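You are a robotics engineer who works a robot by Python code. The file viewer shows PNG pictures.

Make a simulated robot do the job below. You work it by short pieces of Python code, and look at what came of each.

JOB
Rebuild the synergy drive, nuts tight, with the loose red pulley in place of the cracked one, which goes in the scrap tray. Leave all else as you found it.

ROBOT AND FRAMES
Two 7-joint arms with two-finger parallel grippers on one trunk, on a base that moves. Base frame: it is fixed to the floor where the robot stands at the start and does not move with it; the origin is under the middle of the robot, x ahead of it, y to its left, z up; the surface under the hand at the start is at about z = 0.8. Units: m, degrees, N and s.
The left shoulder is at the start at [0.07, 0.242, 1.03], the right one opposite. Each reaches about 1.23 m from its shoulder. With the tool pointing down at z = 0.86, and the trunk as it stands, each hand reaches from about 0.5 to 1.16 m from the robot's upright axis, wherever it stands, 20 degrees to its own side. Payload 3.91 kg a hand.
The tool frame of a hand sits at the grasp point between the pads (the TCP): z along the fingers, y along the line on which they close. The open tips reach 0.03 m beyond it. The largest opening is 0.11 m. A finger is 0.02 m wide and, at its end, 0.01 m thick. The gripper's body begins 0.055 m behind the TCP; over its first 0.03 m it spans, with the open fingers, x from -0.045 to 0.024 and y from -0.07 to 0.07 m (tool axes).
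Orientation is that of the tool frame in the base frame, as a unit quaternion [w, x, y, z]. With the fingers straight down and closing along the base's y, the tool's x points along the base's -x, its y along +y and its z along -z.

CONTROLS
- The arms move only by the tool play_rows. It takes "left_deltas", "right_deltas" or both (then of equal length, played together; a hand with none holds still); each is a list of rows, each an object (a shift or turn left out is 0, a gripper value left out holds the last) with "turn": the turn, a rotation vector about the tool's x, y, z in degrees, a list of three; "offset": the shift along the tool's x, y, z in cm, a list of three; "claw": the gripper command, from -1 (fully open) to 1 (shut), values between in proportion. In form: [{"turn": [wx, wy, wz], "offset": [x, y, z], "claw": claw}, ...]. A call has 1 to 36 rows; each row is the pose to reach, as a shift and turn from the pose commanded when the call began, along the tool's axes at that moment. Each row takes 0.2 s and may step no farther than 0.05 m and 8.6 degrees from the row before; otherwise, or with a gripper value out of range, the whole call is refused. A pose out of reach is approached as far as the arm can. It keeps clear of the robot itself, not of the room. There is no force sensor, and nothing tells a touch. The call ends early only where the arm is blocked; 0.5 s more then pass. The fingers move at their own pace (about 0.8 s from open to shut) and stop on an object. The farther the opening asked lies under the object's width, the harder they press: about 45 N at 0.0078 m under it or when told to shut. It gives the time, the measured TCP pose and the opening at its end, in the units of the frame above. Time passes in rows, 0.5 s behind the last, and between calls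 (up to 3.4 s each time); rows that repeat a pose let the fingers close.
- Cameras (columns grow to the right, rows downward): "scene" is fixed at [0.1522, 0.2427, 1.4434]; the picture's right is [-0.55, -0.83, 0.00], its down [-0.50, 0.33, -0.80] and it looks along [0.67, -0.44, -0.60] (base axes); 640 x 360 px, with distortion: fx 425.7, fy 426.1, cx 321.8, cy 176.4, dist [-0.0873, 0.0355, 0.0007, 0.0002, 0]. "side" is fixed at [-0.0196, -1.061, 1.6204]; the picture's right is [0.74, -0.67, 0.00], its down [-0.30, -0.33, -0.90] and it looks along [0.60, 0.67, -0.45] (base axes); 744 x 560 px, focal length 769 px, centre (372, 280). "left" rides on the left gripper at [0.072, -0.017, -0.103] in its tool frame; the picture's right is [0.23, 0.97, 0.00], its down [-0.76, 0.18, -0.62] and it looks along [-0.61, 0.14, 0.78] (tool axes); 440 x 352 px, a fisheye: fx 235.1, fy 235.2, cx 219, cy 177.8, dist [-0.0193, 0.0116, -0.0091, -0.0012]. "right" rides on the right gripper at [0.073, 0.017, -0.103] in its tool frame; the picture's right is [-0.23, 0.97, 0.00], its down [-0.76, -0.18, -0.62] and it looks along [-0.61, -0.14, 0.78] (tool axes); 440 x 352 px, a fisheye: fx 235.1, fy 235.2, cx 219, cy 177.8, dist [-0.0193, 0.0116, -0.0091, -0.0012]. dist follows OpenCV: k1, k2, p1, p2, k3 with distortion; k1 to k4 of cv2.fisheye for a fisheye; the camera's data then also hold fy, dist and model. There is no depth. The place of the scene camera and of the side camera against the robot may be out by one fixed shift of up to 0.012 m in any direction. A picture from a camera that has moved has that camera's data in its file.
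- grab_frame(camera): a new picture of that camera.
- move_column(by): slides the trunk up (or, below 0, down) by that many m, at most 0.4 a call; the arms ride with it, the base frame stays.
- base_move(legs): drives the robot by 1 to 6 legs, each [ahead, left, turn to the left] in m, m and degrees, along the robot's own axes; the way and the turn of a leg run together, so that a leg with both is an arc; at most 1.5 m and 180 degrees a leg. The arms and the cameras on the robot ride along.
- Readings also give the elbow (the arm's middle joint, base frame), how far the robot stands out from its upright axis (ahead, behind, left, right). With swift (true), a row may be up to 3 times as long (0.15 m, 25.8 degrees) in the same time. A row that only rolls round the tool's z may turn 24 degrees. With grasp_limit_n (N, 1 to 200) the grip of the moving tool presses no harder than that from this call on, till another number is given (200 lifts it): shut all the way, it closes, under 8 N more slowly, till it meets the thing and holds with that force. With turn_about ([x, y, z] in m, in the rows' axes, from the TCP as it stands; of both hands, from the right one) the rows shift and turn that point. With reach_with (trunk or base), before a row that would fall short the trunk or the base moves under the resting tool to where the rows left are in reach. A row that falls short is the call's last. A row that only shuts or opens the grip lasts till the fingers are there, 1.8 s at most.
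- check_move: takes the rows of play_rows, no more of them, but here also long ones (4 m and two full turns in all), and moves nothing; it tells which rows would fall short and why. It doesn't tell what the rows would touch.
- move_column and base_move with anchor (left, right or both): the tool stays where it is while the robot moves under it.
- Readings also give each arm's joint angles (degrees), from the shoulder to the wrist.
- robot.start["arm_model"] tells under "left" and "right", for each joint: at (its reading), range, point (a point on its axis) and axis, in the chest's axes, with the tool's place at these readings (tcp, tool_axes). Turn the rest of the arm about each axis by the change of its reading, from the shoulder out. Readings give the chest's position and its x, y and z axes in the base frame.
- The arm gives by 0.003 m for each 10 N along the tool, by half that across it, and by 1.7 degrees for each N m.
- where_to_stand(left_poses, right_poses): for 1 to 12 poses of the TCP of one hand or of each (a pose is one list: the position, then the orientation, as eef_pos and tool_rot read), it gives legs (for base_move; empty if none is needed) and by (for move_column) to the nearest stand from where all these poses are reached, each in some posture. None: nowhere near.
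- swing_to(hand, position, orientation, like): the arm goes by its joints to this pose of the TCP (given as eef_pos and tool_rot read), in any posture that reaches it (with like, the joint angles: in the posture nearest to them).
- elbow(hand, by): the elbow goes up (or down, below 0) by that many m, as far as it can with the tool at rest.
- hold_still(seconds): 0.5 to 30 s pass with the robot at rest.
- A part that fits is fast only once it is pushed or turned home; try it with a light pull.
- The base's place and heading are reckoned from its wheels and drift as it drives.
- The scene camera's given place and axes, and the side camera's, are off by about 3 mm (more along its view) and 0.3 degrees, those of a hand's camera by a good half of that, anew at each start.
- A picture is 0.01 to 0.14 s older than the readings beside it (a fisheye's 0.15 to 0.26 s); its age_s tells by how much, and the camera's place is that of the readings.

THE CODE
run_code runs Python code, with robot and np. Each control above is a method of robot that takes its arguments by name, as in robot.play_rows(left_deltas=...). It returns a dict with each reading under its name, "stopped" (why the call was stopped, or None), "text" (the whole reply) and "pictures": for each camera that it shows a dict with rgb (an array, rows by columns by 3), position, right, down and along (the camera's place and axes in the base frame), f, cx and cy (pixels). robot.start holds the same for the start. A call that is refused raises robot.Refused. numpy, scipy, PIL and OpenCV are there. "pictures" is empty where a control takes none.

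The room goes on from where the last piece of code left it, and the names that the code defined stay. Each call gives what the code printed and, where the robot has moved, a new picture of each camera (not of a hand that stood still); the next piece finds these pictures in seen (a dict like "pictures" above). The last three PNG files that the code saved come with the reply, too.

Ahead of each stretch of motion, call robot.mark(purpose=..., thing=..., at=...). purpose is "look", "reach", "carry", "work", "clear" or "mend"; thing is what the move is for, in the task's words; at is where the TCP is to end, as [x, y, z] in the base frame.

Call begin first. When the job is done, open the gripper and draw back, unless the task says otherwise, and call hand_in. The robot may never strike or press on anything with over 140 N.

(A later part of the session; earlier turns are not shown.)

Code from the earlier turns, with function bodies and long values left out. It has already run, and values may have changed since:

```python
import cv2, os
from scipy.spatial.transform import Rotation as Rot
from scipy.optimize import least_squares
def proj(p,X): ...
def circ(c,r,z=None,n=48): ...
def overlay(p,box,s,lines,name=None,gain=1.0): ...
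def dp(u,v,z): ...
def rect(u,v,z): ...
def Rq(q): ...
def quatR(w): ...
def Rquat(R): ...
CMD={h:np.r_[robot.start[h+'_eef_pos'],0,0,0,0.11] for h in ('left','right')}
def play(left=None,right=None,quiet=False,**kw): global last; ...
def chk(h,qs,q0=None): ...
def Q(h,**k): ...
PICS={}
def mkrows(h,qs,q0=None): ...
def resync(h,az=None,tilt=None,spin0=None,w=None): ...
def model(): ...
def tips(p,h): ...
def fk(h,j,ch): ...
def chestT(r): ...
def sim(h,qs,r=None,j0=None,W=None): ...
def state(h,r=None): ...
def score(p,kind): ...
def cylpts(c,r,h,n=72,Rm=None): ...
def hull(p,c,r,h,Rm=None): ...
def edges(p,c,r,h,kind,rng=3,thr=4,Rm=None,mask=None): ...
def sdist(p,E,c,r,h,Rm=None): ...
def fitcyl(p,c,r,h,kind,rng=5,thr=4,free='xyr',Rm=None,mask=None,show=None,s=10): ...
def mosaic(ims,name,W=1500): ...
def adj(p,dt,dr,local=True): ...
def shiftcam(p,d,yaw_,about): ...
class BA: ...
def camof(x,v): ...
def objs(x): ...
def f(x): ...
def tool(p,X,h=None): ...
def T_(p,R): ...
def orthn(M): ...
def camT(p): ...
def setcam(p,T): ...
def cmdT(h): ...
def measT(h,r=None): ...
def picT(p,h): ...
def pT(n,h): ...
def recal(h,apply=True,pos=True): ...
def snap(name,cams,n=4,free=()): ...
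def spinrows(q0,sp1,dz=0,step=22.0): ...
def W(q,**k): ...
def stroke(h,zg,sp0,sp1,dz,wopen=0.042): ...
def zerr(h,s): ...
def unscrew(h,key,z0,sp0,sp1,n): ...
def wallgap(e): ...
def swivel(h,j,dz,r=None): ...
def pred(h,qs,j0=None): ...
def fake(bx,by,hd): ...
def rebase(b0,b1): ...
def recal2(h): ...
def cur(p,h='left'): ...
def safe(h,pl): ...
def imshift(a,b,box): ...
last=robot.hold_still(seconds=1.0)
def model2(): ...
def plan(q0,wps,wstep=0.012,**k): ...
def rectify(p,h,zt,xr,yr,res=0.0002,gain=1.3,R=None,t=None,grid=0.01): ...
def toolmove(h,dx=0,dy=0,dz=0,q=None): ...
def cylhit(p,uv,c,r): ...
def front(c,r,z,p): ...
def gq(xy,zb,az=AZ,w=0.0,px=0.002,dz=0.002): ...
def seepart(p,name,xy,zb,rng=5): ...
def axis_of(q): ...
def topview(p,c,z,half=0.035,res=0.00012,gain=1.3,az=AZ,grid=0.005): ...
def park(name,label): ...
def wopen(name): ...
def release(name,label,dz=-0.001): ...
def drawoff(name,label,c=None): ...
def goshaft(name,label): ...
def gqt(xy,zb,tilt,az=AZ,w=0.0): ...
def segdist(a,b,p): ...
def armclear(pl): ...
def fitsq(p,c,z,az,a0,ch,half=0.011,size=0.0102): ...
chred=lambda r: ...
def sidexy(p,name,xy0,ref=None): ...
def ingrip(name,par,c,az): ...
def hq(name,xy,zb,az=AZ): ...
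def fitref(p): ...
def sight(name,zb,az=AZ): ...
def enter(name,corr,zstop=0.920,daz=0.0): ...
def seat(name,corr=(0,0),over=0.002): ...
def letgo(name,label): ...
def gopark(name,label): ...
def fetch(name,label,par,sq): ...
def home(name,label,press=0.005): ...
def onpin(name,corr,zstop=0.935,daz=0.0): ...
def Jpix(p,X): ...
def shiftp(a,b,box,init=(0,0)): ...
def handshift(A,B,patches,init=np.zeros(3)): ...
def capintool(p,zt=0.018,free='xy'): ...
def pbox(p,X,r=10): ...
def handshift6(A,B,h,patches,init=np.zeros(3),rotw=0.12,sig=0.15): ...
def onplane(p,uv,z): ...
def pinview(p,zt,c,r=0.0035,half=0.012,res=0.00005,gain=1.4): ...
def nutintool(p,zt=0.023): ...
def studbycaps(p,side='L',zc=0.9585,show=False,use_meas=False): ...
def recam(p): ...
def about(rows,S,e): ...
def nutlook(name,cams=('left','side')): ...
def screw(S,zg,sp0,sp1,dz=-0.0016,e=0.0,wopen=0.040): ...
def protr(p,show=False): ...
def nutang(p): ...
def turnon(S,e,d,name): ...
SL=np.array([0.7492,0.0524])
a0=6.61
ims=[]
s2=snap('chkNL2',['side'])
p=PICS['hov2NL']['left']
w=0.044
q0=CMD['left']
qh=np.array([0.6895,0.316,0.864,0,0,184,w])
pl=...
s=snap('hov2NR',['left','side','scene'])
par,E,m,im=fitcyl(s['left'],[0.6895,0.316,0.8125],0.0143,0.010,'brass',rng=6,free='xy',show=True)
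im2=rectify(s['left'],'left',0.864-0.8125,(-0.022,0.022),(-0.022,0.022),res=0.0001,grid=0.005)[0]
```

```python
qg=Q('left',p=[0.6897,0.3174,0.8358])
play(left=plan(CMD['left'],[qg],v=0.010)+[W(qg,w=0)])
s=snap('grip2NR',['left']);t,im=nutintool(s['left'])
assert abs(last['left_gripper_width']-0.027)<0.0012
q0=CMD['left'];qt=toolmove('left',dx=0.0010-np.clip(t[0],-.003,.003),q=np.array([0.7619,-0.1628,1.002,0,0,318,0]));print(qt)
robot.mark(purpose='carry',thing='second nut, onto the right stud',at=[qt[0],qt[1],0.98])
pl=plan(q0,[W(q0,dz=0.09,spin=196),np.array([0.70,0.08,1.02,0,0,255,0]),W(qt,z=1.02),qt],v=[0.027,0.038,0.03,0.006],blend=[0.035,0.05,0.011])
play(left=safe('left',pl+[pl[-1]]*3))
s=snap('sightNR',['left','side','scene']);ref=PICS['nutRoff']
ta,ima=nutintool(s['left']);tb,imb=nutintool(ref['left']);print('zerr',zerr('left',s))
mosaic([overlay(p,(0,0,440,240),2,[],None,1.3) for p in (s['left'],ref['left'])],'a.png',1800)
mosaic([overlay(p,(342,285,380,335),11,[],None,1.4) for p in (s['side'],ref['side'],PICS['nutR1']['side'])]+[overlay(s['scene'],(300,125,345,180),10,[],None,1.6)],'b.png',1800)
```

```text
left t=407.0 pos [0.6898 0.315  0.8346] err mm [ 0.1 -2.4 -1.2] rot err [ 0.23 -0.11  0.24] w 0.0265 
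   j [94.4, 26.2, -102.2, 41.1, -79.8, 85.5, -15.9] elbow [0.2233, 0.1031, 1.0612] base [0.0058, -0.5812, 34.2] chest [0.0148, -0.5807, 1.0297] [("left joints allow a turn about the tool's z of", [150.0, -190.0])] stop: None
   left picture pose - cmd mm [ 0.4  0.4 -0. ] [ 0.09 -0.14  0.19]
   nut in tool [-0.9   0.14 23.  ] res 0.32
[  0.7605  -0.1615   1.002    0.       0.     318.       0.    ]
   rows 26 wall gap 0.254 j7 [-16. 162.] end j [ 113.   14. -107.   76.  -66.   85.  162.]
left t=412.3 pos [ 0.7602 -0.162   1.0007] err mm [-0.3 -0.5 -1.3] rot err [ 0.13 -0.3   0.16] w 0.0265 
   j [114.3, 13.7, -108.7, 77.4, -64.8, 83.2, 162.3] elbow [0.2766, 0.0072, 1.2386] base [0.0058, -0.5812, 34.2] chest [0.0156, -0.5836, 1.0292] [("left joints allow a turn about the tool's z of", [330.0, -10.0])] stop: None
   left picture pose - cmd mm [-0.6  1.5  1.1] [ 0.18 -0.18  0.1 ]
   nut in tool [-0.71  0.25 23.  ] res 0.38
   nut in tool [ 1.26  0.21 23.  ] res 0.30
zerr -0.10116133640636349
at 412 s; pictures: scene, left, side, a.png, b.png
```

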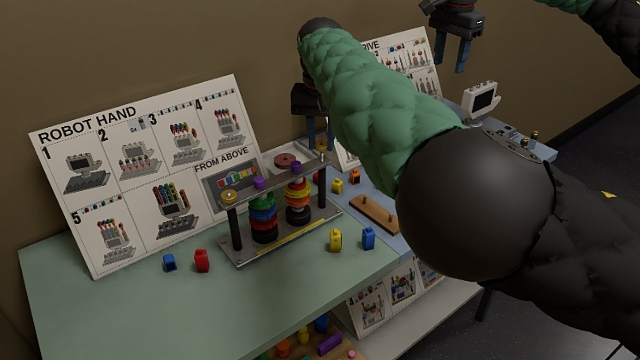

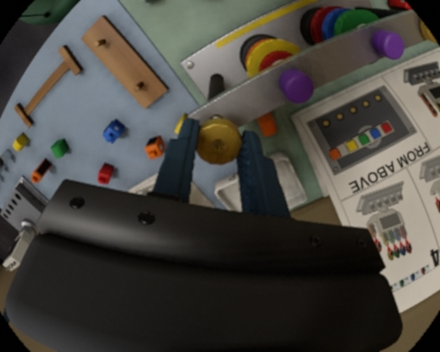

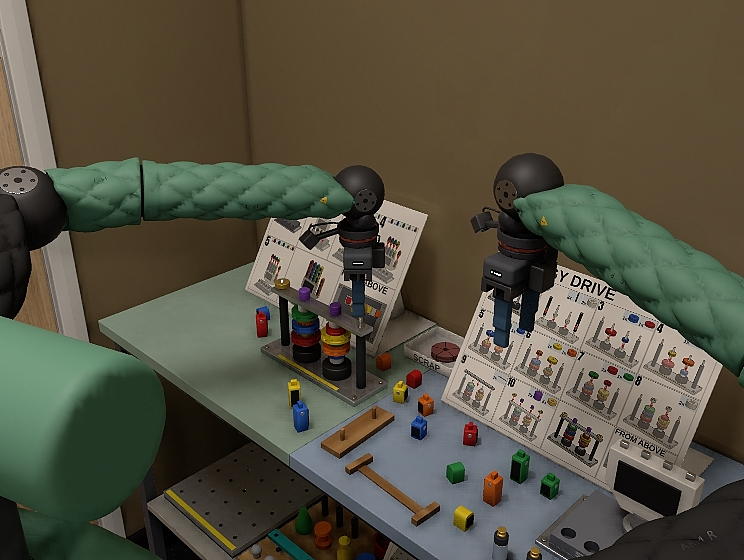

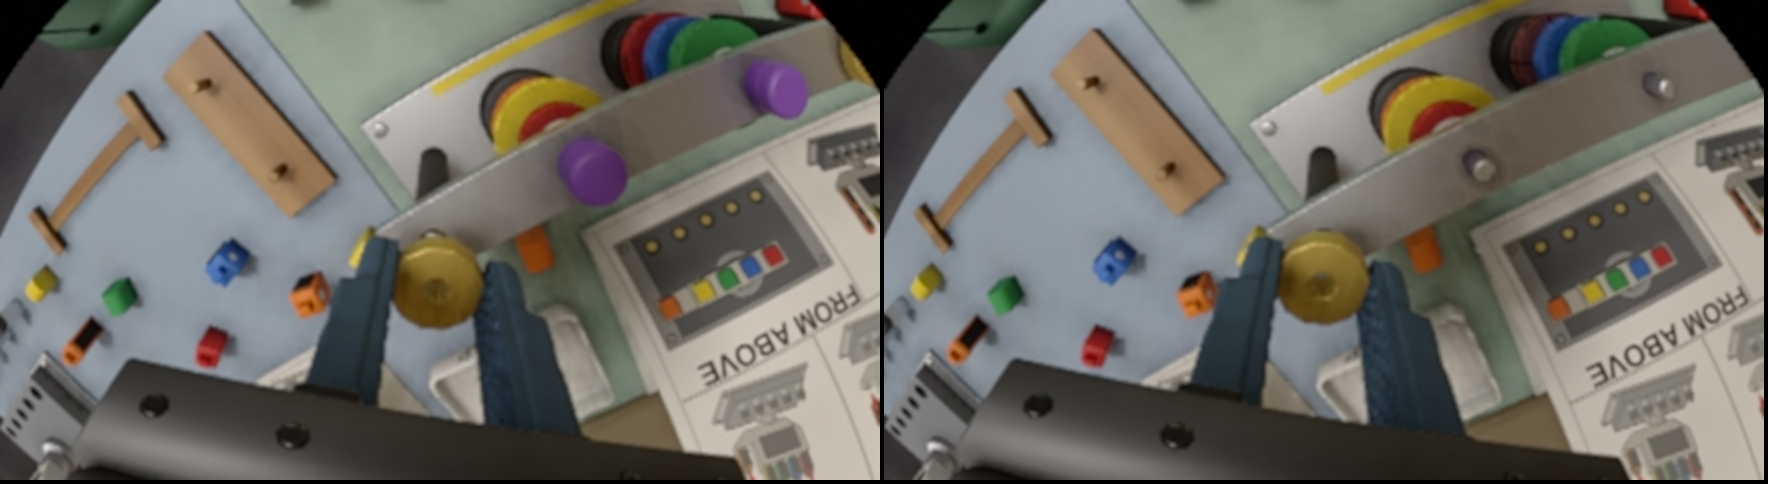

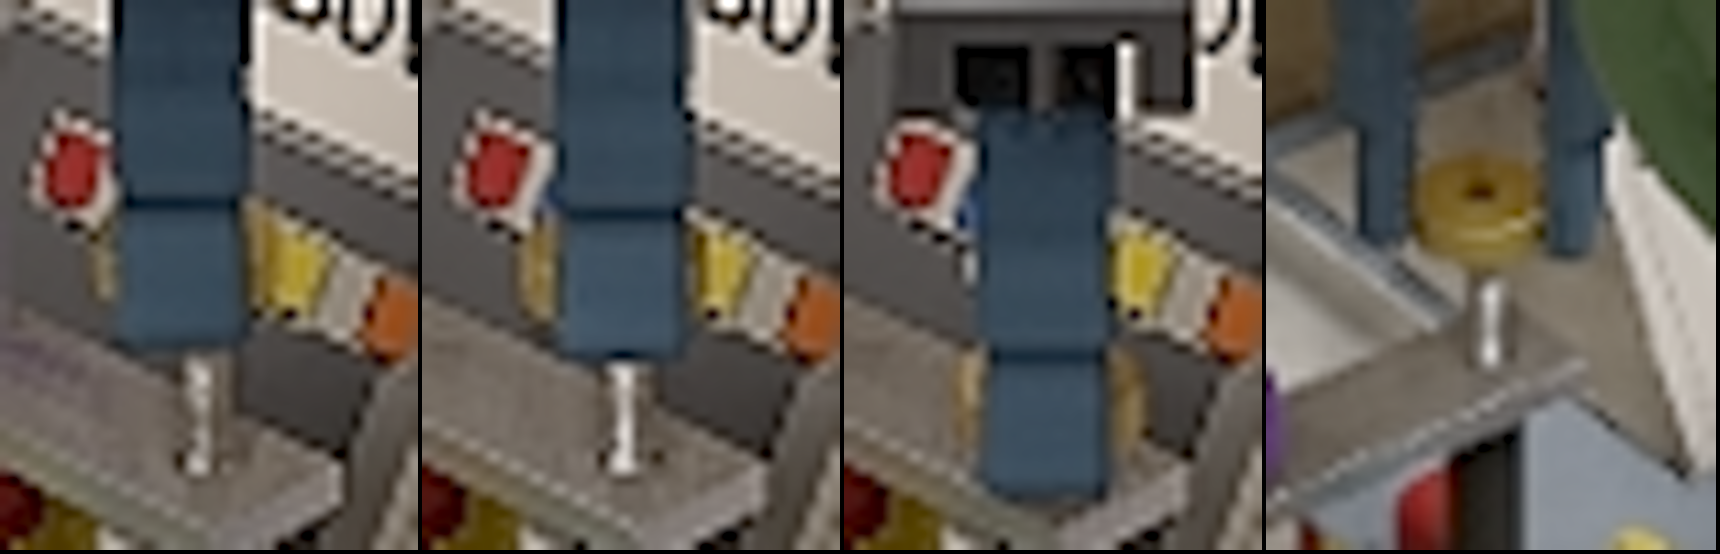

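```python
pl_=ref['left']
feat=[((192,64),0.812,8),((218,80),0.815,8),((103,42),0.825,9),((141,85),0.825,9),((115,130),0.82,12),((107,174),0.82,10),((156,147),0.825,9),((61,148),0.815,10),((262,52),0.88,14),((338,27),0.89,14),((329,123),0.83,9),((389,128),0.88,11),((338,154),0.85,10),((72,62),0.82,12)]
PL=[('left',onplane(pl_,uv,z),r) for uv,z,r in feat]+[('side',[0.745,-0.18,0.98],(351,298,366,318)),('side',[0.715,-0.21,1.07],(345,252,372,284))]
x=handshift6(ref,s,'left',PL)
R_=s['left']['left_R'];dn=R_.T@x[:3]+1000*(ta-tb);print('nut now - nut at lift-off, tool mm',np.round(dn,2))
# on-thread poses against the lift-off picture
for k in ('nutR_1650','nutR_1320','nutR_990','nutR1'):
    A=PICS[k]['left'];B=pl_;JJ=[]
    # track by re-projecting through the assumed 3-D point's local plane
    obs=[]
    for uv,z,r in feat:
        X=onplane(B,uv,z);half=r*np.linalg.norm(X-B['position'])/235
        def patch(p,dz=0):
            xs=np.linspace(-half*1.6,half*1.6,65);XX,YY=np.meshgrid(xs,xs);P=np.c_[X[0]+XX.ravel(),X[1]+YY.ravel(),np.full(XX.size,z)];u=proj(p,P).reshape(65,65,2).astype(np.float32)
            return {'rgbf':cv2.remap(p['rgbf'].astype(np.float32).clip(0,255),u[...,0],u[...,1],cv2.INTER_CUBIC).clip(0,255)}
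        try:
            d,cc=shiftp(patch(B),patch(A),(12,12,53,53))
            if cc>0.9: obs.append((X,X+np.r_[d*half*3.2/64,0]))
        except Exception: pass
    def res(v):
        Rm=Rot.from_rotvec(np.radians(v[3:6])).as_matrix();t0=A['left_p'];out=[]
        for i,(X,Xa) in enumerate(obs):
            Xt=X+(X-B['position'])/np.linalg.norm(X-B['position'])*v[6+i]/1000
            out+=list((proj(A,Rm.T@(Xt-t0-v[:3]/1000)+t0)[0]-proj(A,Xa)[0])/0.15)
        return np.r_[out,v[3:6]/0.2,v[6:]/8,v[2]/3]
    o=least_squares(res,np.zeros(6+len(obs)),loss='soft_l1');tn,_=nutintool(A)
    dd=R_.T@(o.x[:3]+1000*(A['left_p']-B['left_p']))+1000*(tn-tb)
    print(k,len(obs),'pose',np.round(o.x[:6],2),'nut on thread - nut at lift-off, tool mm',np.round(dd[:2],2),'-> correction',np.round(dd[:2]-dn[:2],2))
for k in ('threadNL','NL_1','NL_3','enter2NL'):
    t,_=studbycaps(PICS[k]['left']);tn,_=nutintool(PICS[k]['left']);print(k,'left stud by caps - nut',np.round((t-tn)[:2]*1000,2))
t,_=studbycaps(s['left'],'R');print('right stud by caps - nut',np.round((t-ta)[:2]*1000,2))
sc0=PICS['start']['scene']
pa0,E,m,im0=fitcyl(sc0,[0.7605,-0.165,0.9555],0.0143,0.010,'brass',rng=4,free='yz',show=True);print('tight nut by scene',pa0,m)
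pa,E,m,im=fitcyl(s['scene'],pa0[:3]+[0,0,0.027],0.0143,0.010,'brass',rng=3,free='yz',show=True);print(np.round((pa-pa0)[:3]*1000,2),m,Jpix(sc0,pa0[:3]))
mosaic([im0,im],'a.png')
```

```text
left (184, 56, 200, 72) [-2.3   0.72] 0.987
   left (210, 72, 226, 88) [-2.44  0.61] 0.997
   left (94, 33, 112, 51) [-1.91  1.2 ] 0.998
   left (132, 76, 150, 94) [-2.05  1.02] 0.997
   left (102, 117, 126, 141) [-1.36  0.87] 0.996
   left (96, 164, 116, 184) [-1.06  0.36] 0.998
   left (147, 138, 165, 156) [-1.58  0.42] 0.994
   left (51, 138, 71, 158) [-0.86  0.9 ] 0.999
   left (248, 37, 276, 65) [-2.89  0.46] 0.99
   left (323, 13, 351, 41) [-3.12 -0.85] 0.969
   left (319, 113, 337, 131) [-2.39 -0.27] 0.999
   left (378, 116, 400, 138) [-2.3  -0.43] 0.995
   left (327, 144, 347, 164) [-2.52 -0.32] 0.995
   left (60, 49, 84, 73) [-1.65  1.34] 0.996
   side (351, 298, 366, 318) [-1.24 -0.77] 0.815
   side (345, 252, 372, 284) [-1.92 -0.85] 0.955
   shift mm [-0.14  2.7   0.87] rot [ 0.11 -0.25 -0.12] sd [0.14 0.14 0.12] res [ 0.1  0.  -0.   0.1  0.1 -0.2 -0.1  0.1  0.1  0.2 -0.  -0.1  0.  -0.   0.   0.1  0.3 -0.2  0.1 -1.  -0.1 -0.  -0.   0.  -0.4  0.  -0.1 -0.  -0.6 -0.1]
nut now - nut at lift-off, tool mm [-0.06  1.96 -0.87]
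   nut in tool [ 1.22  0.26 23.  ] res 0.30
nutR_1650 4 pose [ 2.87 -1.51  1.5  -0.01 -0.06 -5.52] nut on thread - nut at lift-off, tool mm [-3.19  0.85] -> correction [-3.13 -1.11]
   nut in tool [ 0.39  0.11 23.  ] res 0.28
nutR_1320 4 pose [ 3.07 -0.33 -2.79  0.05 -0.05 -3.79] nut on thread - nut at lift-off, tool mm [-3.37  1.71] -> correction [-3.31 -0.26]
   nut in tool [-0.72  0.21 23.  ] res 0.22
nutR_990 2 pose [ 2.42  0.49 -3.46  0.09 -0.01 -4.99] nut on thread - nut at lift-off, tool mm [-3.45  1.98] -> correction [-3.38  0.02]
   nut in tool [-0.97  0.25 23.  ] res 0.30
nutR1 12 pose [ 1.88  0.3  -1.21  0.01  0.02 -1.53] nut on thread - nut at lift-off, tool mm [-3.43  1.53] -> correction [-3.36 -0.43]
   cap [ 0.7499 -0.0108  0.9564] 63 0.2
   cap [ 0.7544 -0.0954  0.9564] 32 0.25
   caps: distance 0.0848 yaw 3.02
   stud by cap [0.7463 0.0543] in tool [ 3.36  0.45 18.55] dz 2.1
   nut in tool [ 0.83  0.15 23.  ] res 0.29
threadNL left stud by caps - nut [2.53 0.3 ]
   cap [ 0.7474 -0.0154  0.9572] 41 0.88
   cap [ 0.7592 -0.0996  0.9572] 0 nan
   caps: distance 0.0851 yaw 8.00
   stud by cap [0.7438 0.0497] in tool [ 5.9  -2.24 16.72] dz 1.3
   nut in tool [ 0.5   0.26 23.  ] res 0.29
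NL_1 left stud by caps - nut [ 5.4 -2.5]
   cap [ 0.749  -0.0123  0.9589] 81 0.1
   cap [ 0.7518 -0.0978  0.9589] 49 0.1
   caps: distance 0.0855 yaw 1.92
   stud by cap [0.7453 0.0528] in tool [ 3.5   0.6  13.97] dz -0.4
   nut in tool [-0.39  0.54 23.  ] res 0.40
NL_3 left stud by caps - nut [3.89 0.06]
   cap [ 0.7516 -0.0124  0.957 ] 59 0.2
   cap [ 0.7559 -0.0983  0.957 ] 30 0.09
   caps: distance 0.0861 yaw 2.86
   stud by cap [0.748  0.0527] in tool [ 1.33 -0.65 29.48] dz 1.5
   nut in tool [ 0.77  0.23 23.  ] res 0.30
enter2NL left stud by caps - nut [ 0.56 -0.88]
   cap [ 0.7532 -0.0141  0.9586] 64 0.1
   cap [ 0.7579 -0.0991  0.9586] 70 0.2
   caps: distance 0.0851 yaw 3.11
   stud by cap [ 0.7615 -0.1642] in tool [-2.56 -1.32 41.9 ] dz -0.1
right stud by caps - nut [-1.85 -1.57]
tight nut by scene [ 0.7605 -0.1597  0.9584  0.0143  0.01  ] 0.30540740795487054
[ 0.    0.93 25.17] 0.3211558279116389 [[-0.2686 -0.4057 -0.0002]
 [-0.2249  0.1492 -0.4058]]
at 412 s; pictures: a.png
```

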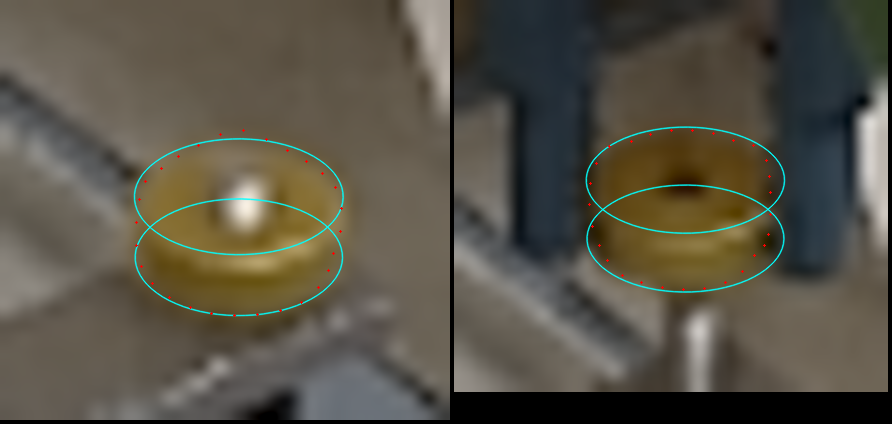

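```python
now=snap('nowNR',['side','scene','left'],n=10)
ims=[]
for p in (sc0,PICS['hov2NR']['scene'],now['scene']):
    im=overlay(p,(308,134,338,168),16,[],None,1.5)
    for u in range(310,338,2):
        c=int((u-308+.5)*16);im[::8,c]=(0,255,255);cv2.putText(im,str(u%100),(c-8,12),0,0.35,(255,255,0),1)
    ims.append(im)
mosaic(ims,'a.png',1600)
for nm,p,rows_ in (('start nut',sc0,(155,158)),('bare stud',PICS['hov2NR']['scene'],(154,159)),('now stud',now['scene'],(154,159)),('now nut',now['scene'],(144,148))):
    v=p['rgbf'][rows_[0]:rows_[1],312:335].mean(0);print(nm,'lum',np.round(v.mean(1)).astype(int),'\n      yellowness',np.round(v[:,:2].mean(1)-v[:,2]).astype(int))
mosaic([rectify(now['left'],'left',0.0615,(-0.012,0.012),(-0.014,0.014),res=0.00005,gain=1.0,grid=0.002)[0],rectify(PICS['sightNL']['left'],'left',0.0705,(-0.012,0.012),(-0.014,0.014),res=0.00005,gain=1.0,grid=0.002)[0]],'b.png')
```

```text
left picture pose - cmd mm [-0.6  1.5  1.1] [ 0.18 -0.18  0.1 ]
start nut lum [ 79  92  86  67  70  75  75  73  65  92 118  80  76  89  88  82  85  72  74  75  76  75  75] 
      yellowness [13 15 27 46 60 65 65 60 53 47 48 55 64 69 68 61 46 29 20 18 18 18 18]
bare stud lum [ 82  89  84  79  76  63  66  66  55 119 219 111  57  69  74  73  74  74  73  74  75  74  75] 
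      yellowness [11  9  7  5  4  4  7 10 10  8  6  7 10 13 14 15 17 18 18 19 19 18 19]
now stud lum [ 83  89  83  74  70  57  58  59  41  75 147  73  43  55  64  67  72  75  76  76  75  72  73] 
      yellowness [12 10  8  6  5  6  8 11 11  9  8  9 11 14 15 16 17 18 18 19 19 19 19]
now nut lum [29 31 20 33 42 48 49 49 46 45 45 53 58 55 52 33 28 27 35 39 45 50 94] 
      yellowness [-11  -4  12  31  44  50  53  52  47  45  48  54  55  52  41  21   0 -11 -15 -16 -14  -5   6]
at 412 s; pictures: a.png, b.png
```

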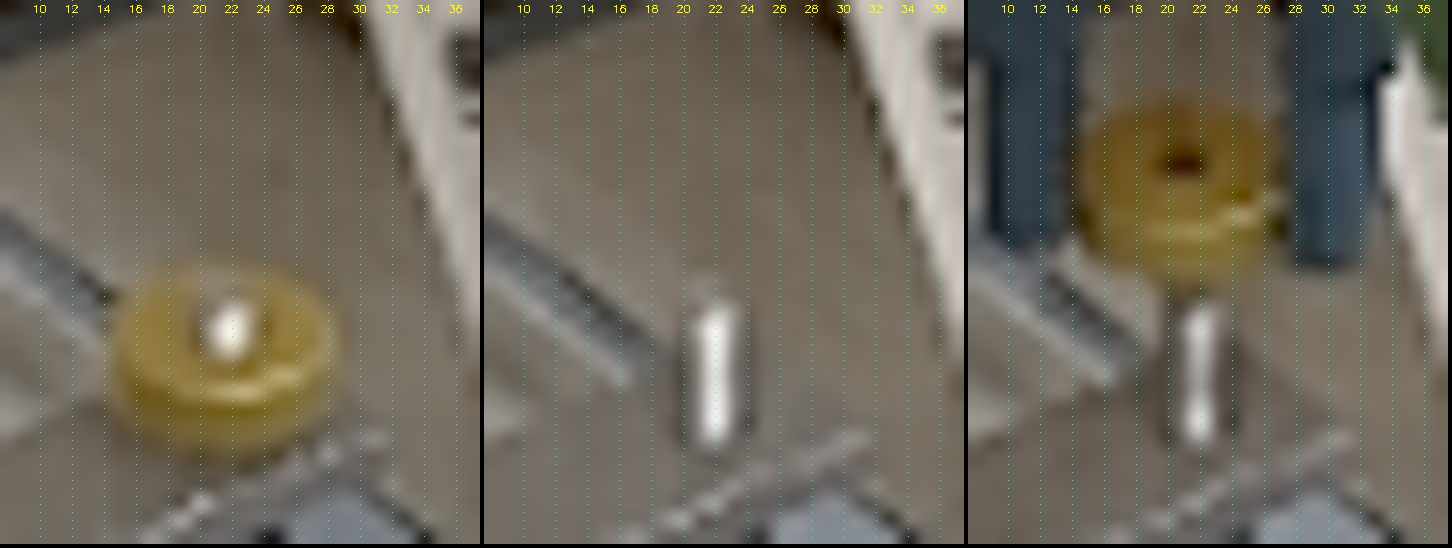

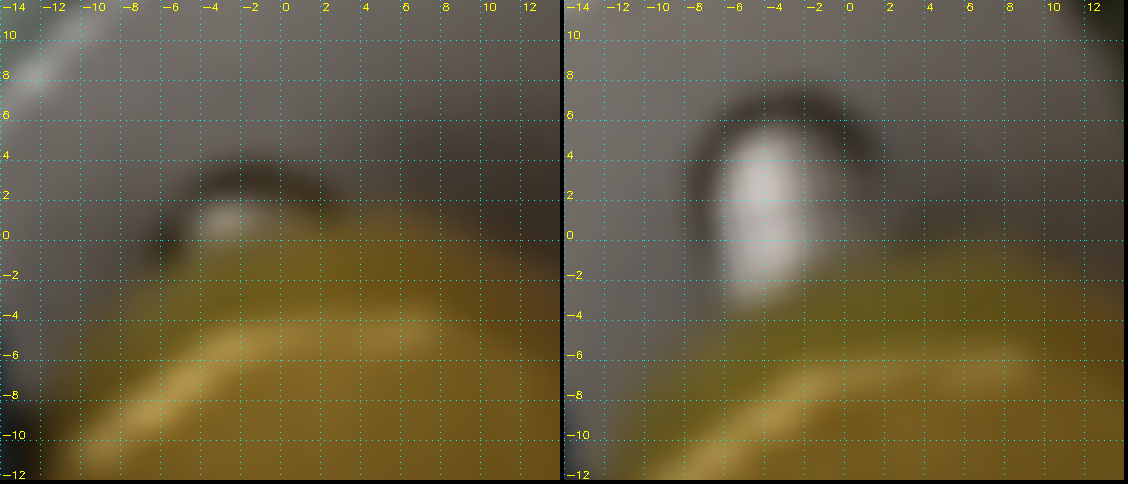

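```python
q0=CMD['left'];q1=W(toolmove('left',dx=-0.0019,dy=-0.0006),z=0.9965)
play(left=plan(q0,[q1],v=0.004,acc=0.5)+[q1])
s=snap('sight2NR',['left','side','scene'],n=8);print('zerr',zerr('left',s));ta,_=nutintool(s['left'])
t,_=studbycaps(s['left'],'R');print('right stud by caps - nut',np.round((t-ta)[:2]*1000,2))
pl_=now['left']
PL=[('left',onplane(pl_,uv,z),r) for uv,z,r in feat+[((296,86),0.952,18)]]+[('side',[0.745,-0.18,0.98],(353,296,364,312)),('side',[0.715,-0.21,1.07],(345,252,372,284)),('scene',[0.762,-0.163,0.985],(308,118,332,148))]
x=handshift6(now,s,'left',PL,init=np.array([1,-1.7,-5.5]));print('tool',np.round(R_.T@x[:3],2))
ims=[overlay(p,(342,290,380,335),11,[],None,1.4) for p in (s['side'],PICS['nutR1']['side'])]
im=overlay(s['scene'],(308,134,338,168),16,[],None,1.5)
for u in range(310,338,2):
    c=int((u-308+.5)*16);im[::8,c]=(0,255,255);cv2.putText(im,str(u%100),(c-8,12),0,0.35,(255,255,0),1)
mosaic(ims+[im],'a.png',1600)
v=s['scene']['rgbf'][146:150,312:335].mean(0);print('scene nut lum',np.round(v.mean(1)).astype(int),'\n yellowness',np.round(v[:,:2].mean(1)-v[:,2]).astype(int))
for nm,p,r0 in (('now',s['side'],311),('before',now['side'],308),('thread',PICS['nutR1']['side'],320)):
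    v=p['rgbf'][r0:r0+3,347:372].mean(0);print(nm,'side R-B',np.round(v[:,0]-v[:,2]).astype(int))
v=now['side']['rgbf'][320:326,352:370].mean(0);print('stud lum from col 352',np.round(v.mean(1)).astype(int))
```

```text
left t=413.4 pos [ 0.7612 -0.1657  0.9968] err mm [-0.3 -2.5  0.3] rot err [ 0.28 -0.23  0.16] w 0.0265 
   j [114.0, 13.5, -108.8, 77.6, -64.9, 82.8, 162.6] elbow [0.2823, 0.0067, 1.236] base [0.0058, -0.5812, 34.2] chest [0.0157, -0.5836, 1.0292] [("left joints allow a turn about the tool's z of", [330.0, -10.0])] stop: None
   left picture pose - cmd mm [-0.4 -0.1  0.5] [ 0.2  -0.14  0.14]
zerr 0.4174060505032773
   nut in tool [-0.62  0.1  23.  ] res 0.30
   cap [ 0.754  -0.0144  0.9581] 65 0.11
   cap [ 0.7586 -0.0992  0.9581] 72 0.19
   caps: distance 0.0849 yaw 3.13
   stud by cap [ 0.7622 -0.1643] in tool [-1.25 -0.27 36.92] dz 0.4
right stud by caps - nut [-0.63 -0.37]
   left (184, 56, 200, 72) [ 0.83 -0.2 ] 0.986
   left (210, 72, 226, 88) [1.29 0.02] 0.999
   left (94, 33, 112, 51) [-0.58 -0.5 ] 0.998
   left (132, 75, 150, 93) [0.08 0.14] 0.999
   left (103, 118, 127, 142) [-0.33  0.62] 0.997
   left (96, 164, 116, 184) [-0.26  1.06] 0.996
   left (147, 138, 165, 156) [0.2  0.87] 0.995
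   left (50, 138, 70, 158) [-0.87  0.72] 0.997
   left (248, 37, 276, 65) [ 2.6  -0.24] 0.981
   left (323, 13, 351, 41) [3.43 0.36] 0.981
   left (320, 114, 338, 132) [2.43 0.9 ] 0.994
   left (378, 116, 400, 138) [2.85 1.18] 0.998
   left (327, 144, 347, 164) [2.51 1.27] 0.998
   left (60, 50, 84, 74) [-0.76 -0.04] 0.997
   left (278, 68, 314, 104) [4.24 0.44] 0.924
   side (353, 296, 364, 312) [2.09 3.37] 0.939
   side (345, 252, 372, 284) [1.49 3.54] 0.879
   scene (308, 118, 332, 148) [0.79 1.45] 0.92
   shift mm [ 0.32 -2.05 -4.47] rot [0.04 0.07 0.04] sd [0.1  0.1  0.11] res [-0.1 -0.   0.  -0.1 -0.1  0.1  0.   0.1 -0.  -0.1  0.1 -0.1 -0.  -0.1 -0.  -0.1  0.   0.1 -0.2  0.7  0.1 -0.  -0.1  0.   0.2  0.   0.1  0.2 -0.1 -0.   1.2
  0.7  0.4  0.7  0.  -0.1]
tool [-1.61 -1.31  4.47]
scene nut lum [31 28 35 25 34 46 49 50 50 58 47 49 56 59 50 44 24 30 28 39 43 51 55] 
 yellowness [-10 -10  -4  11  30  44  51  53  53  53  45  49  55  55  49  36  16  -2 -10 -13 -15 -11   0]
now side R-B [  6   5   5   7  18  32  25  -4 -25 -29 -28 -28 -28 -28 -27 -27 -26 -20   3  39  64  74  73  54  33]
before side R-B [  5   6  11  25  31  11 -16 -28 -29 -29 -28 -28 -28 -28 -28 -25 -11  20  54  77  98 118 121  98  59]
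thread side R-B [ 19  19  18  20  29  46  46  17 -16 -28 -30 -29 -29 -29 -29 -29 -28 -25 -10  21  48  48  27  10   6]
stud lum from col 352 [ 71  71  71  73  70  63  55  76 114  57  59  41  44  47  48  43  40  35]
at 413 s; pictures: scene, left, side, a.png
```

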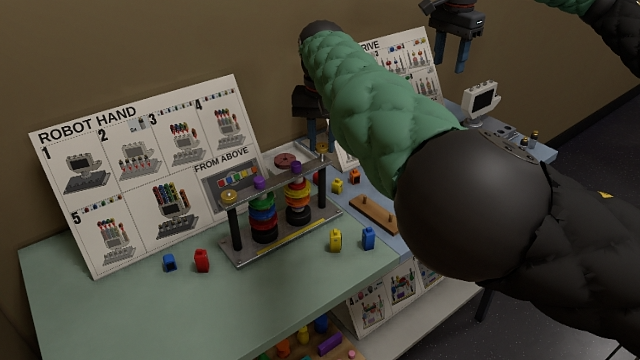

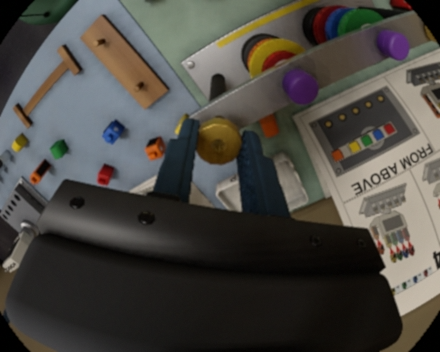

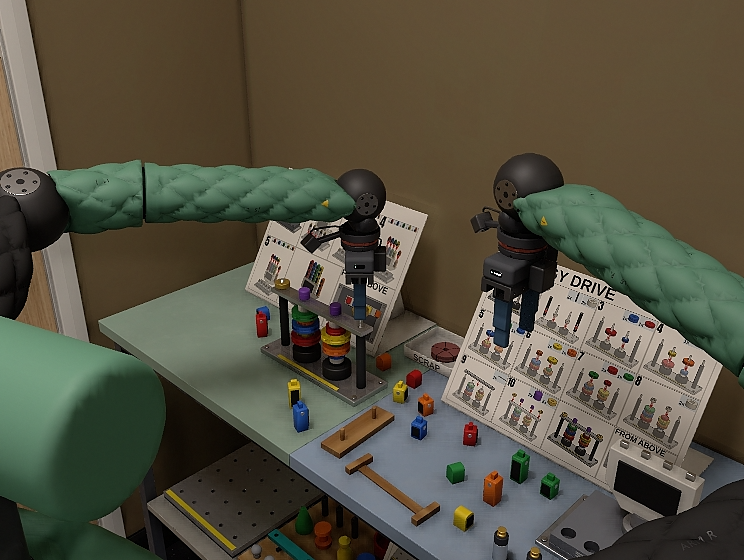

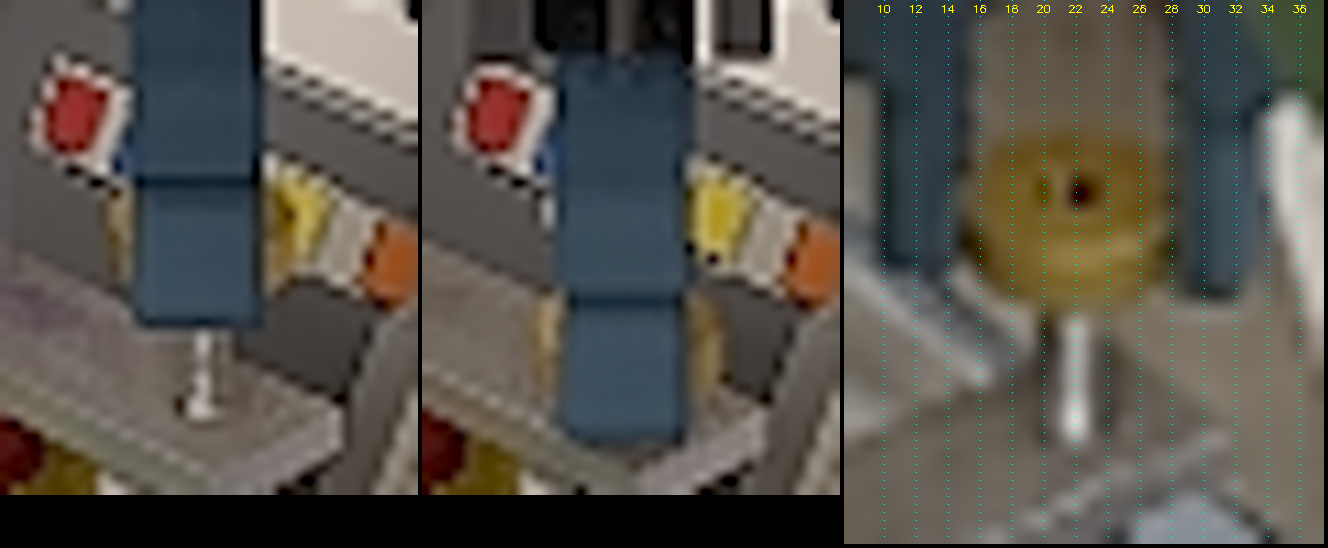

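```python
q0=CMD['left'];q1=W(toolmove('left',dx=-0.0007,dy=0.0001),z=0.9955)
play(left=[q1]+plan(q1,[W(q1,z=0.9865)],v=0.003,acc=0.5))
s,ez,rz,t=nutlook('enterNR',('left','side','scene'))
if ez<3.5:
    q1=CMD['left'];play(left=plan(q1,[W(q1,z=0.9765)],v=0.004,acc=0.5),quiet=True)
    s,ez,rz,t=nutlook('threadNR',('left','side','scene'))
mosaic([overlay(s['left'],(175,105,265,185),6,[],None,1.3),overlay(s['side'],(342,290,380,335),11,[],None,1.4),overlay(s['scene'],(308,134,338,168),14,[],None,1.5)],'a.png',1600)
```

```text
left t=415.0 pos [ 0.7623 -0.165   0.9872] err mm [ 0.2 -1.4  0.7] rot err [ 0.28 -0.23  0.16] w 0.0265 
   j [113.6, 13.4, -109.1, 77.6, -65.3, 82.4, 162.7] elbow [0.2827, 0.0051, 1.2312] base [0.0058, -0.5812, 34.2] chest [0.0156, -0.5834, 1.0293] [("left joints allow a turn about the tool's z of", [330.0, -10.0])] stop: None
   left picture pose - cmd mm [ 0.1 -0.3  1.6] [ 0.27 -0.19  0.09]
   TCP z 0.9877 (err 1.2) xy err [ 0.2 -0.8] lag about z 0.13 w 0.0265
   nut in tool [-0.67  0.11 23.  ] res 0.30
   left picture pose - cmd mm [0.2 1.  3.9] [ 0.31 -0.11  0.08]
   TCP z 0.9796 (err 3.1) xy err [0.4 0.3] lag about z 0.12 w 0.0265
   nut in tool [-0.72  0.08 23.  ] res 0.40
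at 416 s; pictures: scene, left, side, a.png
```

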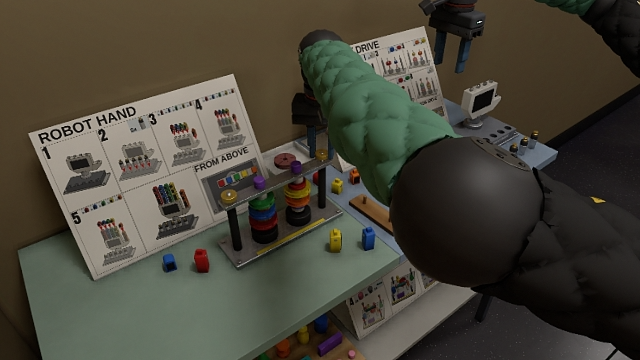

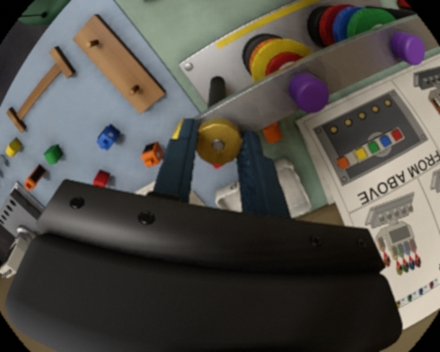

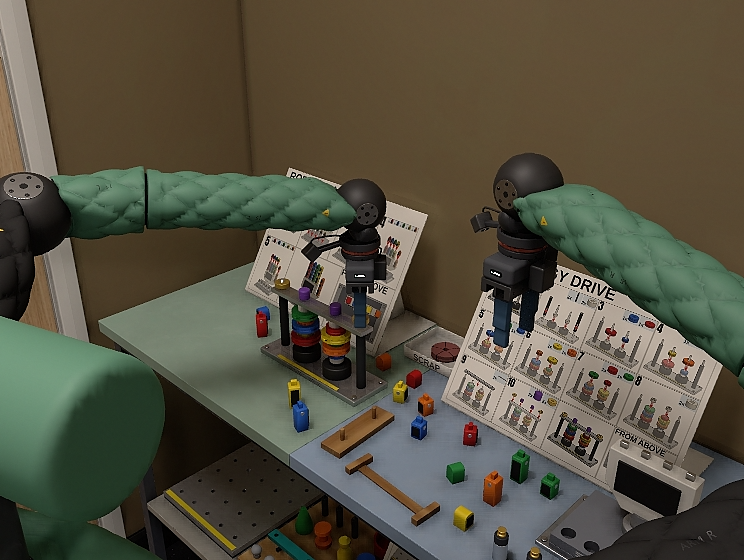

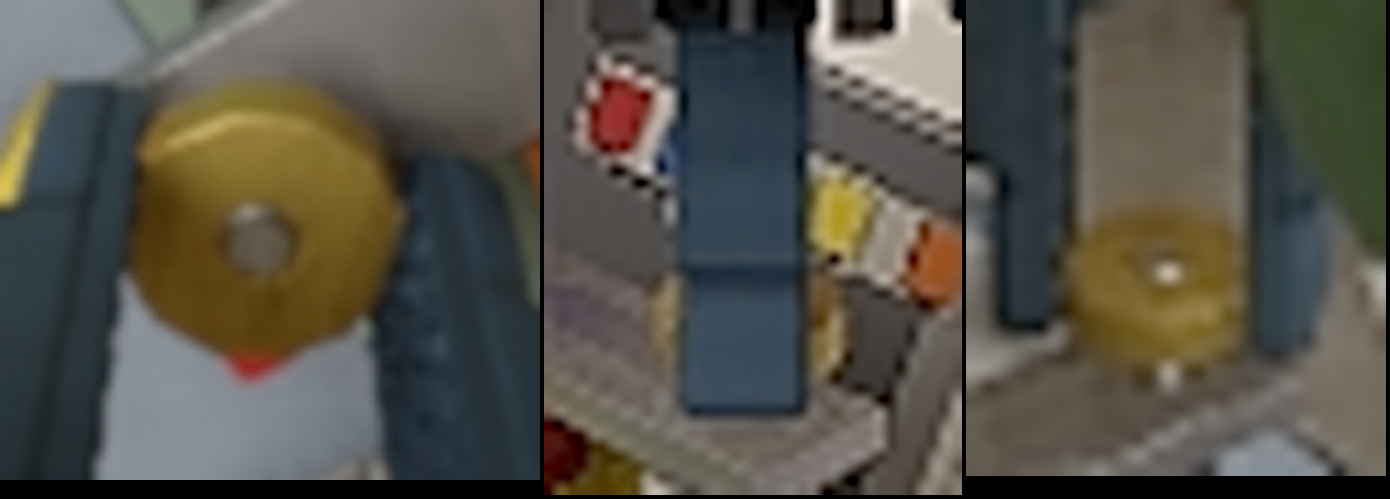

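```python
SR=np.array([0.7625,-0.1634])
robot.mark(purpose='work',thing='second nut, screw it down on the right stud',at=[SR[0],SR[1],0.974])
print('rim %.2f'%protr(s['left'])[0])
q1=CMD['left'];rows=spinrows(q1,3,dz=-0.0006,step=23.5);S0=q1[:2]+(Rq(q1)@[-0.0007,0,0])[:2]
rows=[about([r],S0+(SR-S0)*min(1,(i+1)/5),-0.0007)[0] for i,r in enumerate(rows)]
play(left=rows)
s,ez,rz,t=nutlook('NR_1');rim=protr(s['left'])[0];print('rim %.2f'%rim,np.round(nutang(s['left']),2))
ims=[overlay(s['left'],(175,105,265,185),5,[],None,1.3)]
assert rim>4.0 and ez<3.5
for i,zg in enumerate((0.9777,0.9766,0.9755)):
    q=Q('left');dxy=np.linalg.norm(q[:2]-SR)
    play(left=screw(SR,zg,318,3,dz=-0.0015))
    s,ez,rz,t=nutlook('NR_%d'%(i+2));r2=protr(s['left'])[0];print('rim %.2f'%r2,np.round(nutang(s['left']),2));ims.append(overlay(s['left'],(175,105,265,185),5,[],None,1.3))
    if abs(rz)>1.0 or ez>3 or r2-rim<0.3: break
    rim=r2
mosaic(ims,'b.png',1900)
```

```text
rim 3.62
left t=419.5 pos [ 0.7627 -0.1643  0.9781] err mm [ 0.9 -0.9  2.2] rot err [-0.11 -0.35  0.44] w 0.0265 
   j [99.2, 15.6, -87.9, 78.1, -82.8, 95.5, -147.8] elbow [0.2953, 0.0393, 1.1163] base [0.0058, -0.5812, 34.3] chest [0.0149, -0.5827, 1.0295] [("left joints allow a turn about the tool's z of", [20.0, -340.0])] stop: None
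   left picture pose - cmd mm [-0.4 -0.3  1.1] [ 0.   -0.39  0.35]
   TCP z 0.9775 (err 1.6) xy err [ 0.2 -0.6] lag about z 0.40 w 0.0265
   nut in tool [-0.9   0.16 23.  ] res 0.30
rim 4.19 [-9.27  0.08]
left t=427.1 pos [ 0.7625 -0.1649  0.9756] err mm [ 0.  -1.5 -0.6] rot err [-0.    0.11  0.09] w 0.0265 
   j [99.1, 15.5, -88.1, 77.9, -82.7, 95.7, -148.2] elbow [0.2988, 0.038, 1.1184] base [0.0058, -0.5812, 34.2] chest [0.0162, -0.5841, 1.0306] [("left joints allow a turn about the tool's z of", [20.0, -340.0])] stop: None
   left picture pose - cmd mm [ 1.  -0.6  0.6] [-0.05  0.03  0.08]
   TCP z 0.9762 (err 0.0) xy err [ 0.5 -1.1] lag about z 0.08 w 0.0265
   nut in tool [-1.23  0.4  23.  ] res 0.39
rim 4.80 [7.67 0.15]
left t=434.9 pos [ 0.7631 -0.1645  0.9749] err mm [ 0.6 -1.1 -0.2] rot err [ 0.    0.   -0.02] w 0.0265 
   j [99.0, 15.5, -87.7, 77.8, -82.9, 95.9, -148.4] elbow [0.2963, 0.0367, 1.1132] base [0.0058, -0.5812, 34.2] chest [0.0145, -0.5828, 1.0281] [("left joints allow a turn about the tool's z of", [20.0, -340.0])] stop: None
   left picture pose - cmd mm [ 0.5 -0.1  0.6] [-0.01  0.   -0.15]
   TCP z 0.9753 (err 0.2) xy err [ 0.5 -0.6] lag about z -0.09 w 0.0265
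   nut in tool [-0.29  0.33 23.  ] res 0.30
rim 5.46 [-9.12  0.07]
left t=442.9 pos [ 0.7624 -0.1635  0.9744] err mm [-0.1 -0.1  0.4] rot err [-0.11 -0.12  0.09] w 0.0265 
   j [99.2, 15.4, -88.3, 77.9, -82.6, 95.5, -148.1] elbow [0.2992, 0.0399, 1.1155] base [0.0058, -0.5812, 34.2] chest [0.0149, -0.5813, 1.0314] [("left joints allow a turn about the tool's z of", [20.0, -340.0])] stop: None
   left picture pose - cmd mm [1.2 0.1 0.2] [-0.11 -0.01  0.18]
   TCP z 0.9743 (err 0.3) xy err [ 0.5 -0. ] lag about z 0.14 w 0.0265
   nut in tool [-0.89  0.53 23.  ] res 0.43
rim 6.53 [8.03 0.2 ]
at 443 s; pictures: scene, left, side, b.png
```

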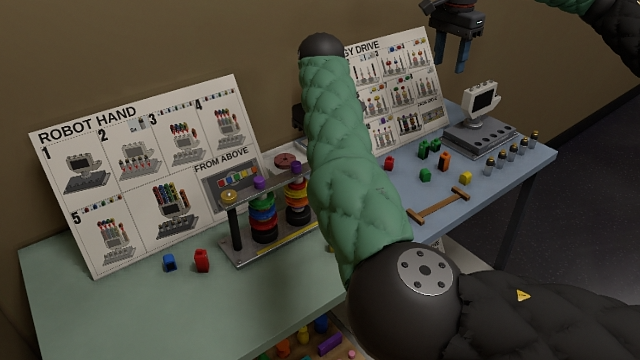

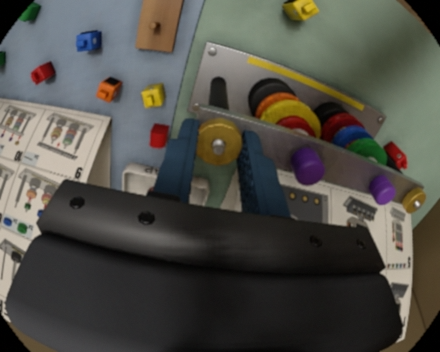

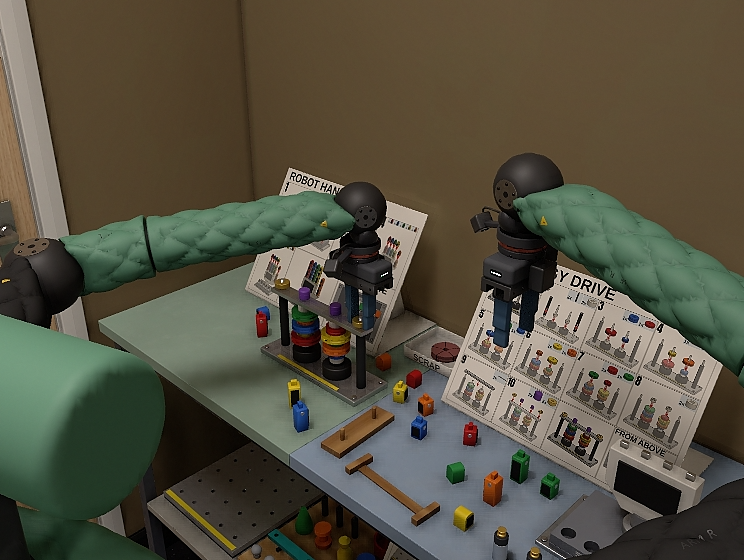

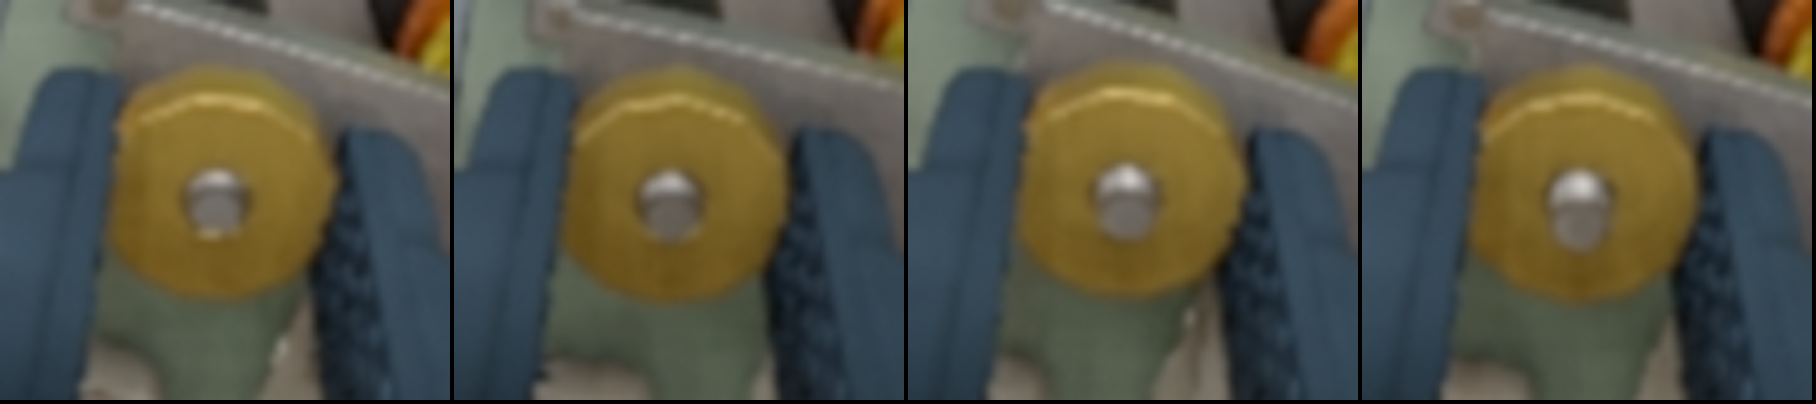

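```python
play(left=screw(SR,0.9745,273,83,dz=-0.0007))
s,ez,rz,t=nutlook('NR_5');a0=nutang(s['left'])[0];print('rim %.2f'%protr(s['left'])[0],'angle',a0);ims=[overlay(s['left'],(175,105,265,185),5,[],None,1.3)]
w0=0.0265
for i in range(4):
    seated=last['left_gripper_width']>w0+0.0005 or abs(rz)>0.9
    if last['left_gripper_width']>w0+0.0016: break
    s,rz,a=turnon(SR,0.0,12 if seated else 20,'NR_6%d'%i);ims.append(overlay(s['left'],(175,105,265,185),5,[],None,1.3))
    if seated: break
mosaic(ims,'b.png',1900)
```

```text
left t=449.4 pos [ 0.7626 -0.164   0.9721] err mm [ 0.1 -0.6 -1.7] rot err [-0.09 -0.08  0.35] w 0.0265 
   j [100.9, 15.5, -90.8, 78.0, -80.6, 93.7, -68.1] elbow [0.2965, 0.0364, 1.128] base [0.0058, -0.5812, 34.2] chest [0.0152, -0.5822, 1.0289] [("left joints allow a turn about the tool's z of", [100.0, -260.0])] stop: None
   left picture pose - cmd mm [ 1.5  0.3 -0.5] [ 0.02 -0.1   0.45]
   TCP z 0.9727 (err -1.1) xy err [ 0.8 -0.2] lag about z 0.40 w 0.0265
   nut in tool [-0.86  0.47 23.  ] res 0.54
rim 6.63 angle 4.3633125553588075
   left picture pose - cmd mm [ 0.9 -0.2 -1.5] [0.02 0.07 0.9 ]
   TCP z 0.9721 (err -1.6) xy err [ 0.5 -0.5] lag about z 0.95 w 0.0266
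   nut in tool [-1.13  0.71 23.  ] res 0.58
  spin 63.0 rim 6.95 nut angle [3.28 0.21] j7 -87.6
   left picture pose - cmd mm [ 0.8 -0.9 -2. ] [-0.07 -0.08  1.3 ]
   TCP z 0.9721 (err -1.6) xy err [ 0.8 -1.1] lag about z 1.30 w 0.0272
   nut in tool [-1.42  0.72 23.  ] res 0.41
  spin 51.0 rim 6.97 nut angle [5.34 0.14] j7 -99.1
at 451 s; pictures: scene, left, side, b.png
```

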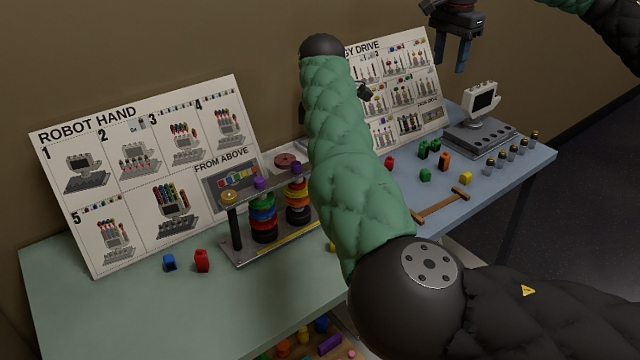

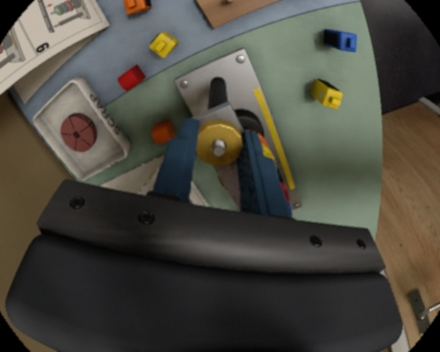

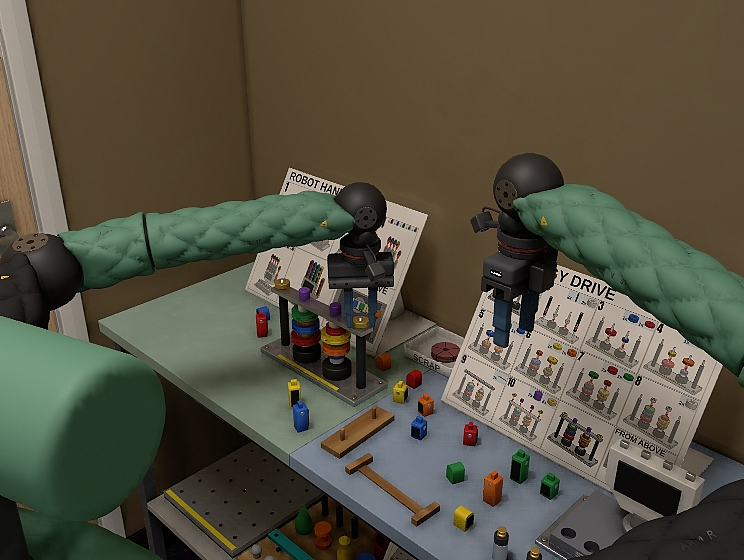

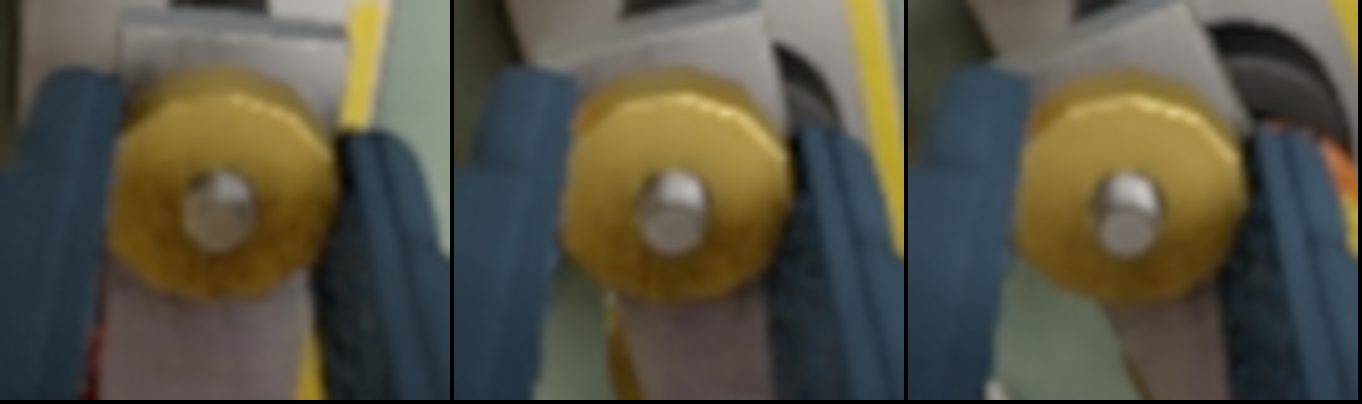

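```python
ims=[]
for i in range(3):
    s,rz,a=turnon(SR,-0.0005,14,'NR_7%d'%i);ims.append(overlay(s['left'],(175,105,265,185),5,[],None,1.3))
    if last['left_gripper_width']>w0+0.0014: break
s2=snap('chkNR',['side'])
for bx in [(352,350,390,400),(258,340,290,362)]: print('drive shift px',imshift(PICS['B6']['side'],s2['side'],bx))
mosaic(ims+[overlay(p,(345,305,378,338),12,[],None,1.4) for p in (s2['side'],PICS['start']['side'])],'b.png',1900)
```

```text
left picture pose - cmd mm [ 0.3 -1.1 -0.6] [-0.09 -0.    0.83]
   TCP z 0.9729 (err -0.7) xy err [ 0.6 -1. ] lag about z 0.82 w 0.0289
   nut in tool [-1.45  0.24 23.  ] res 0.49
  spin 37.0 rim 6.82 nut angle [-6.86  0.13] j7 -113.5
drive shift px (array([-0.02, -0.16]), 0.725)
drive shift px (array([ 0.02, -0.01]), 0.907)
at 452 s; pictures: scene, left, side, b.png
```

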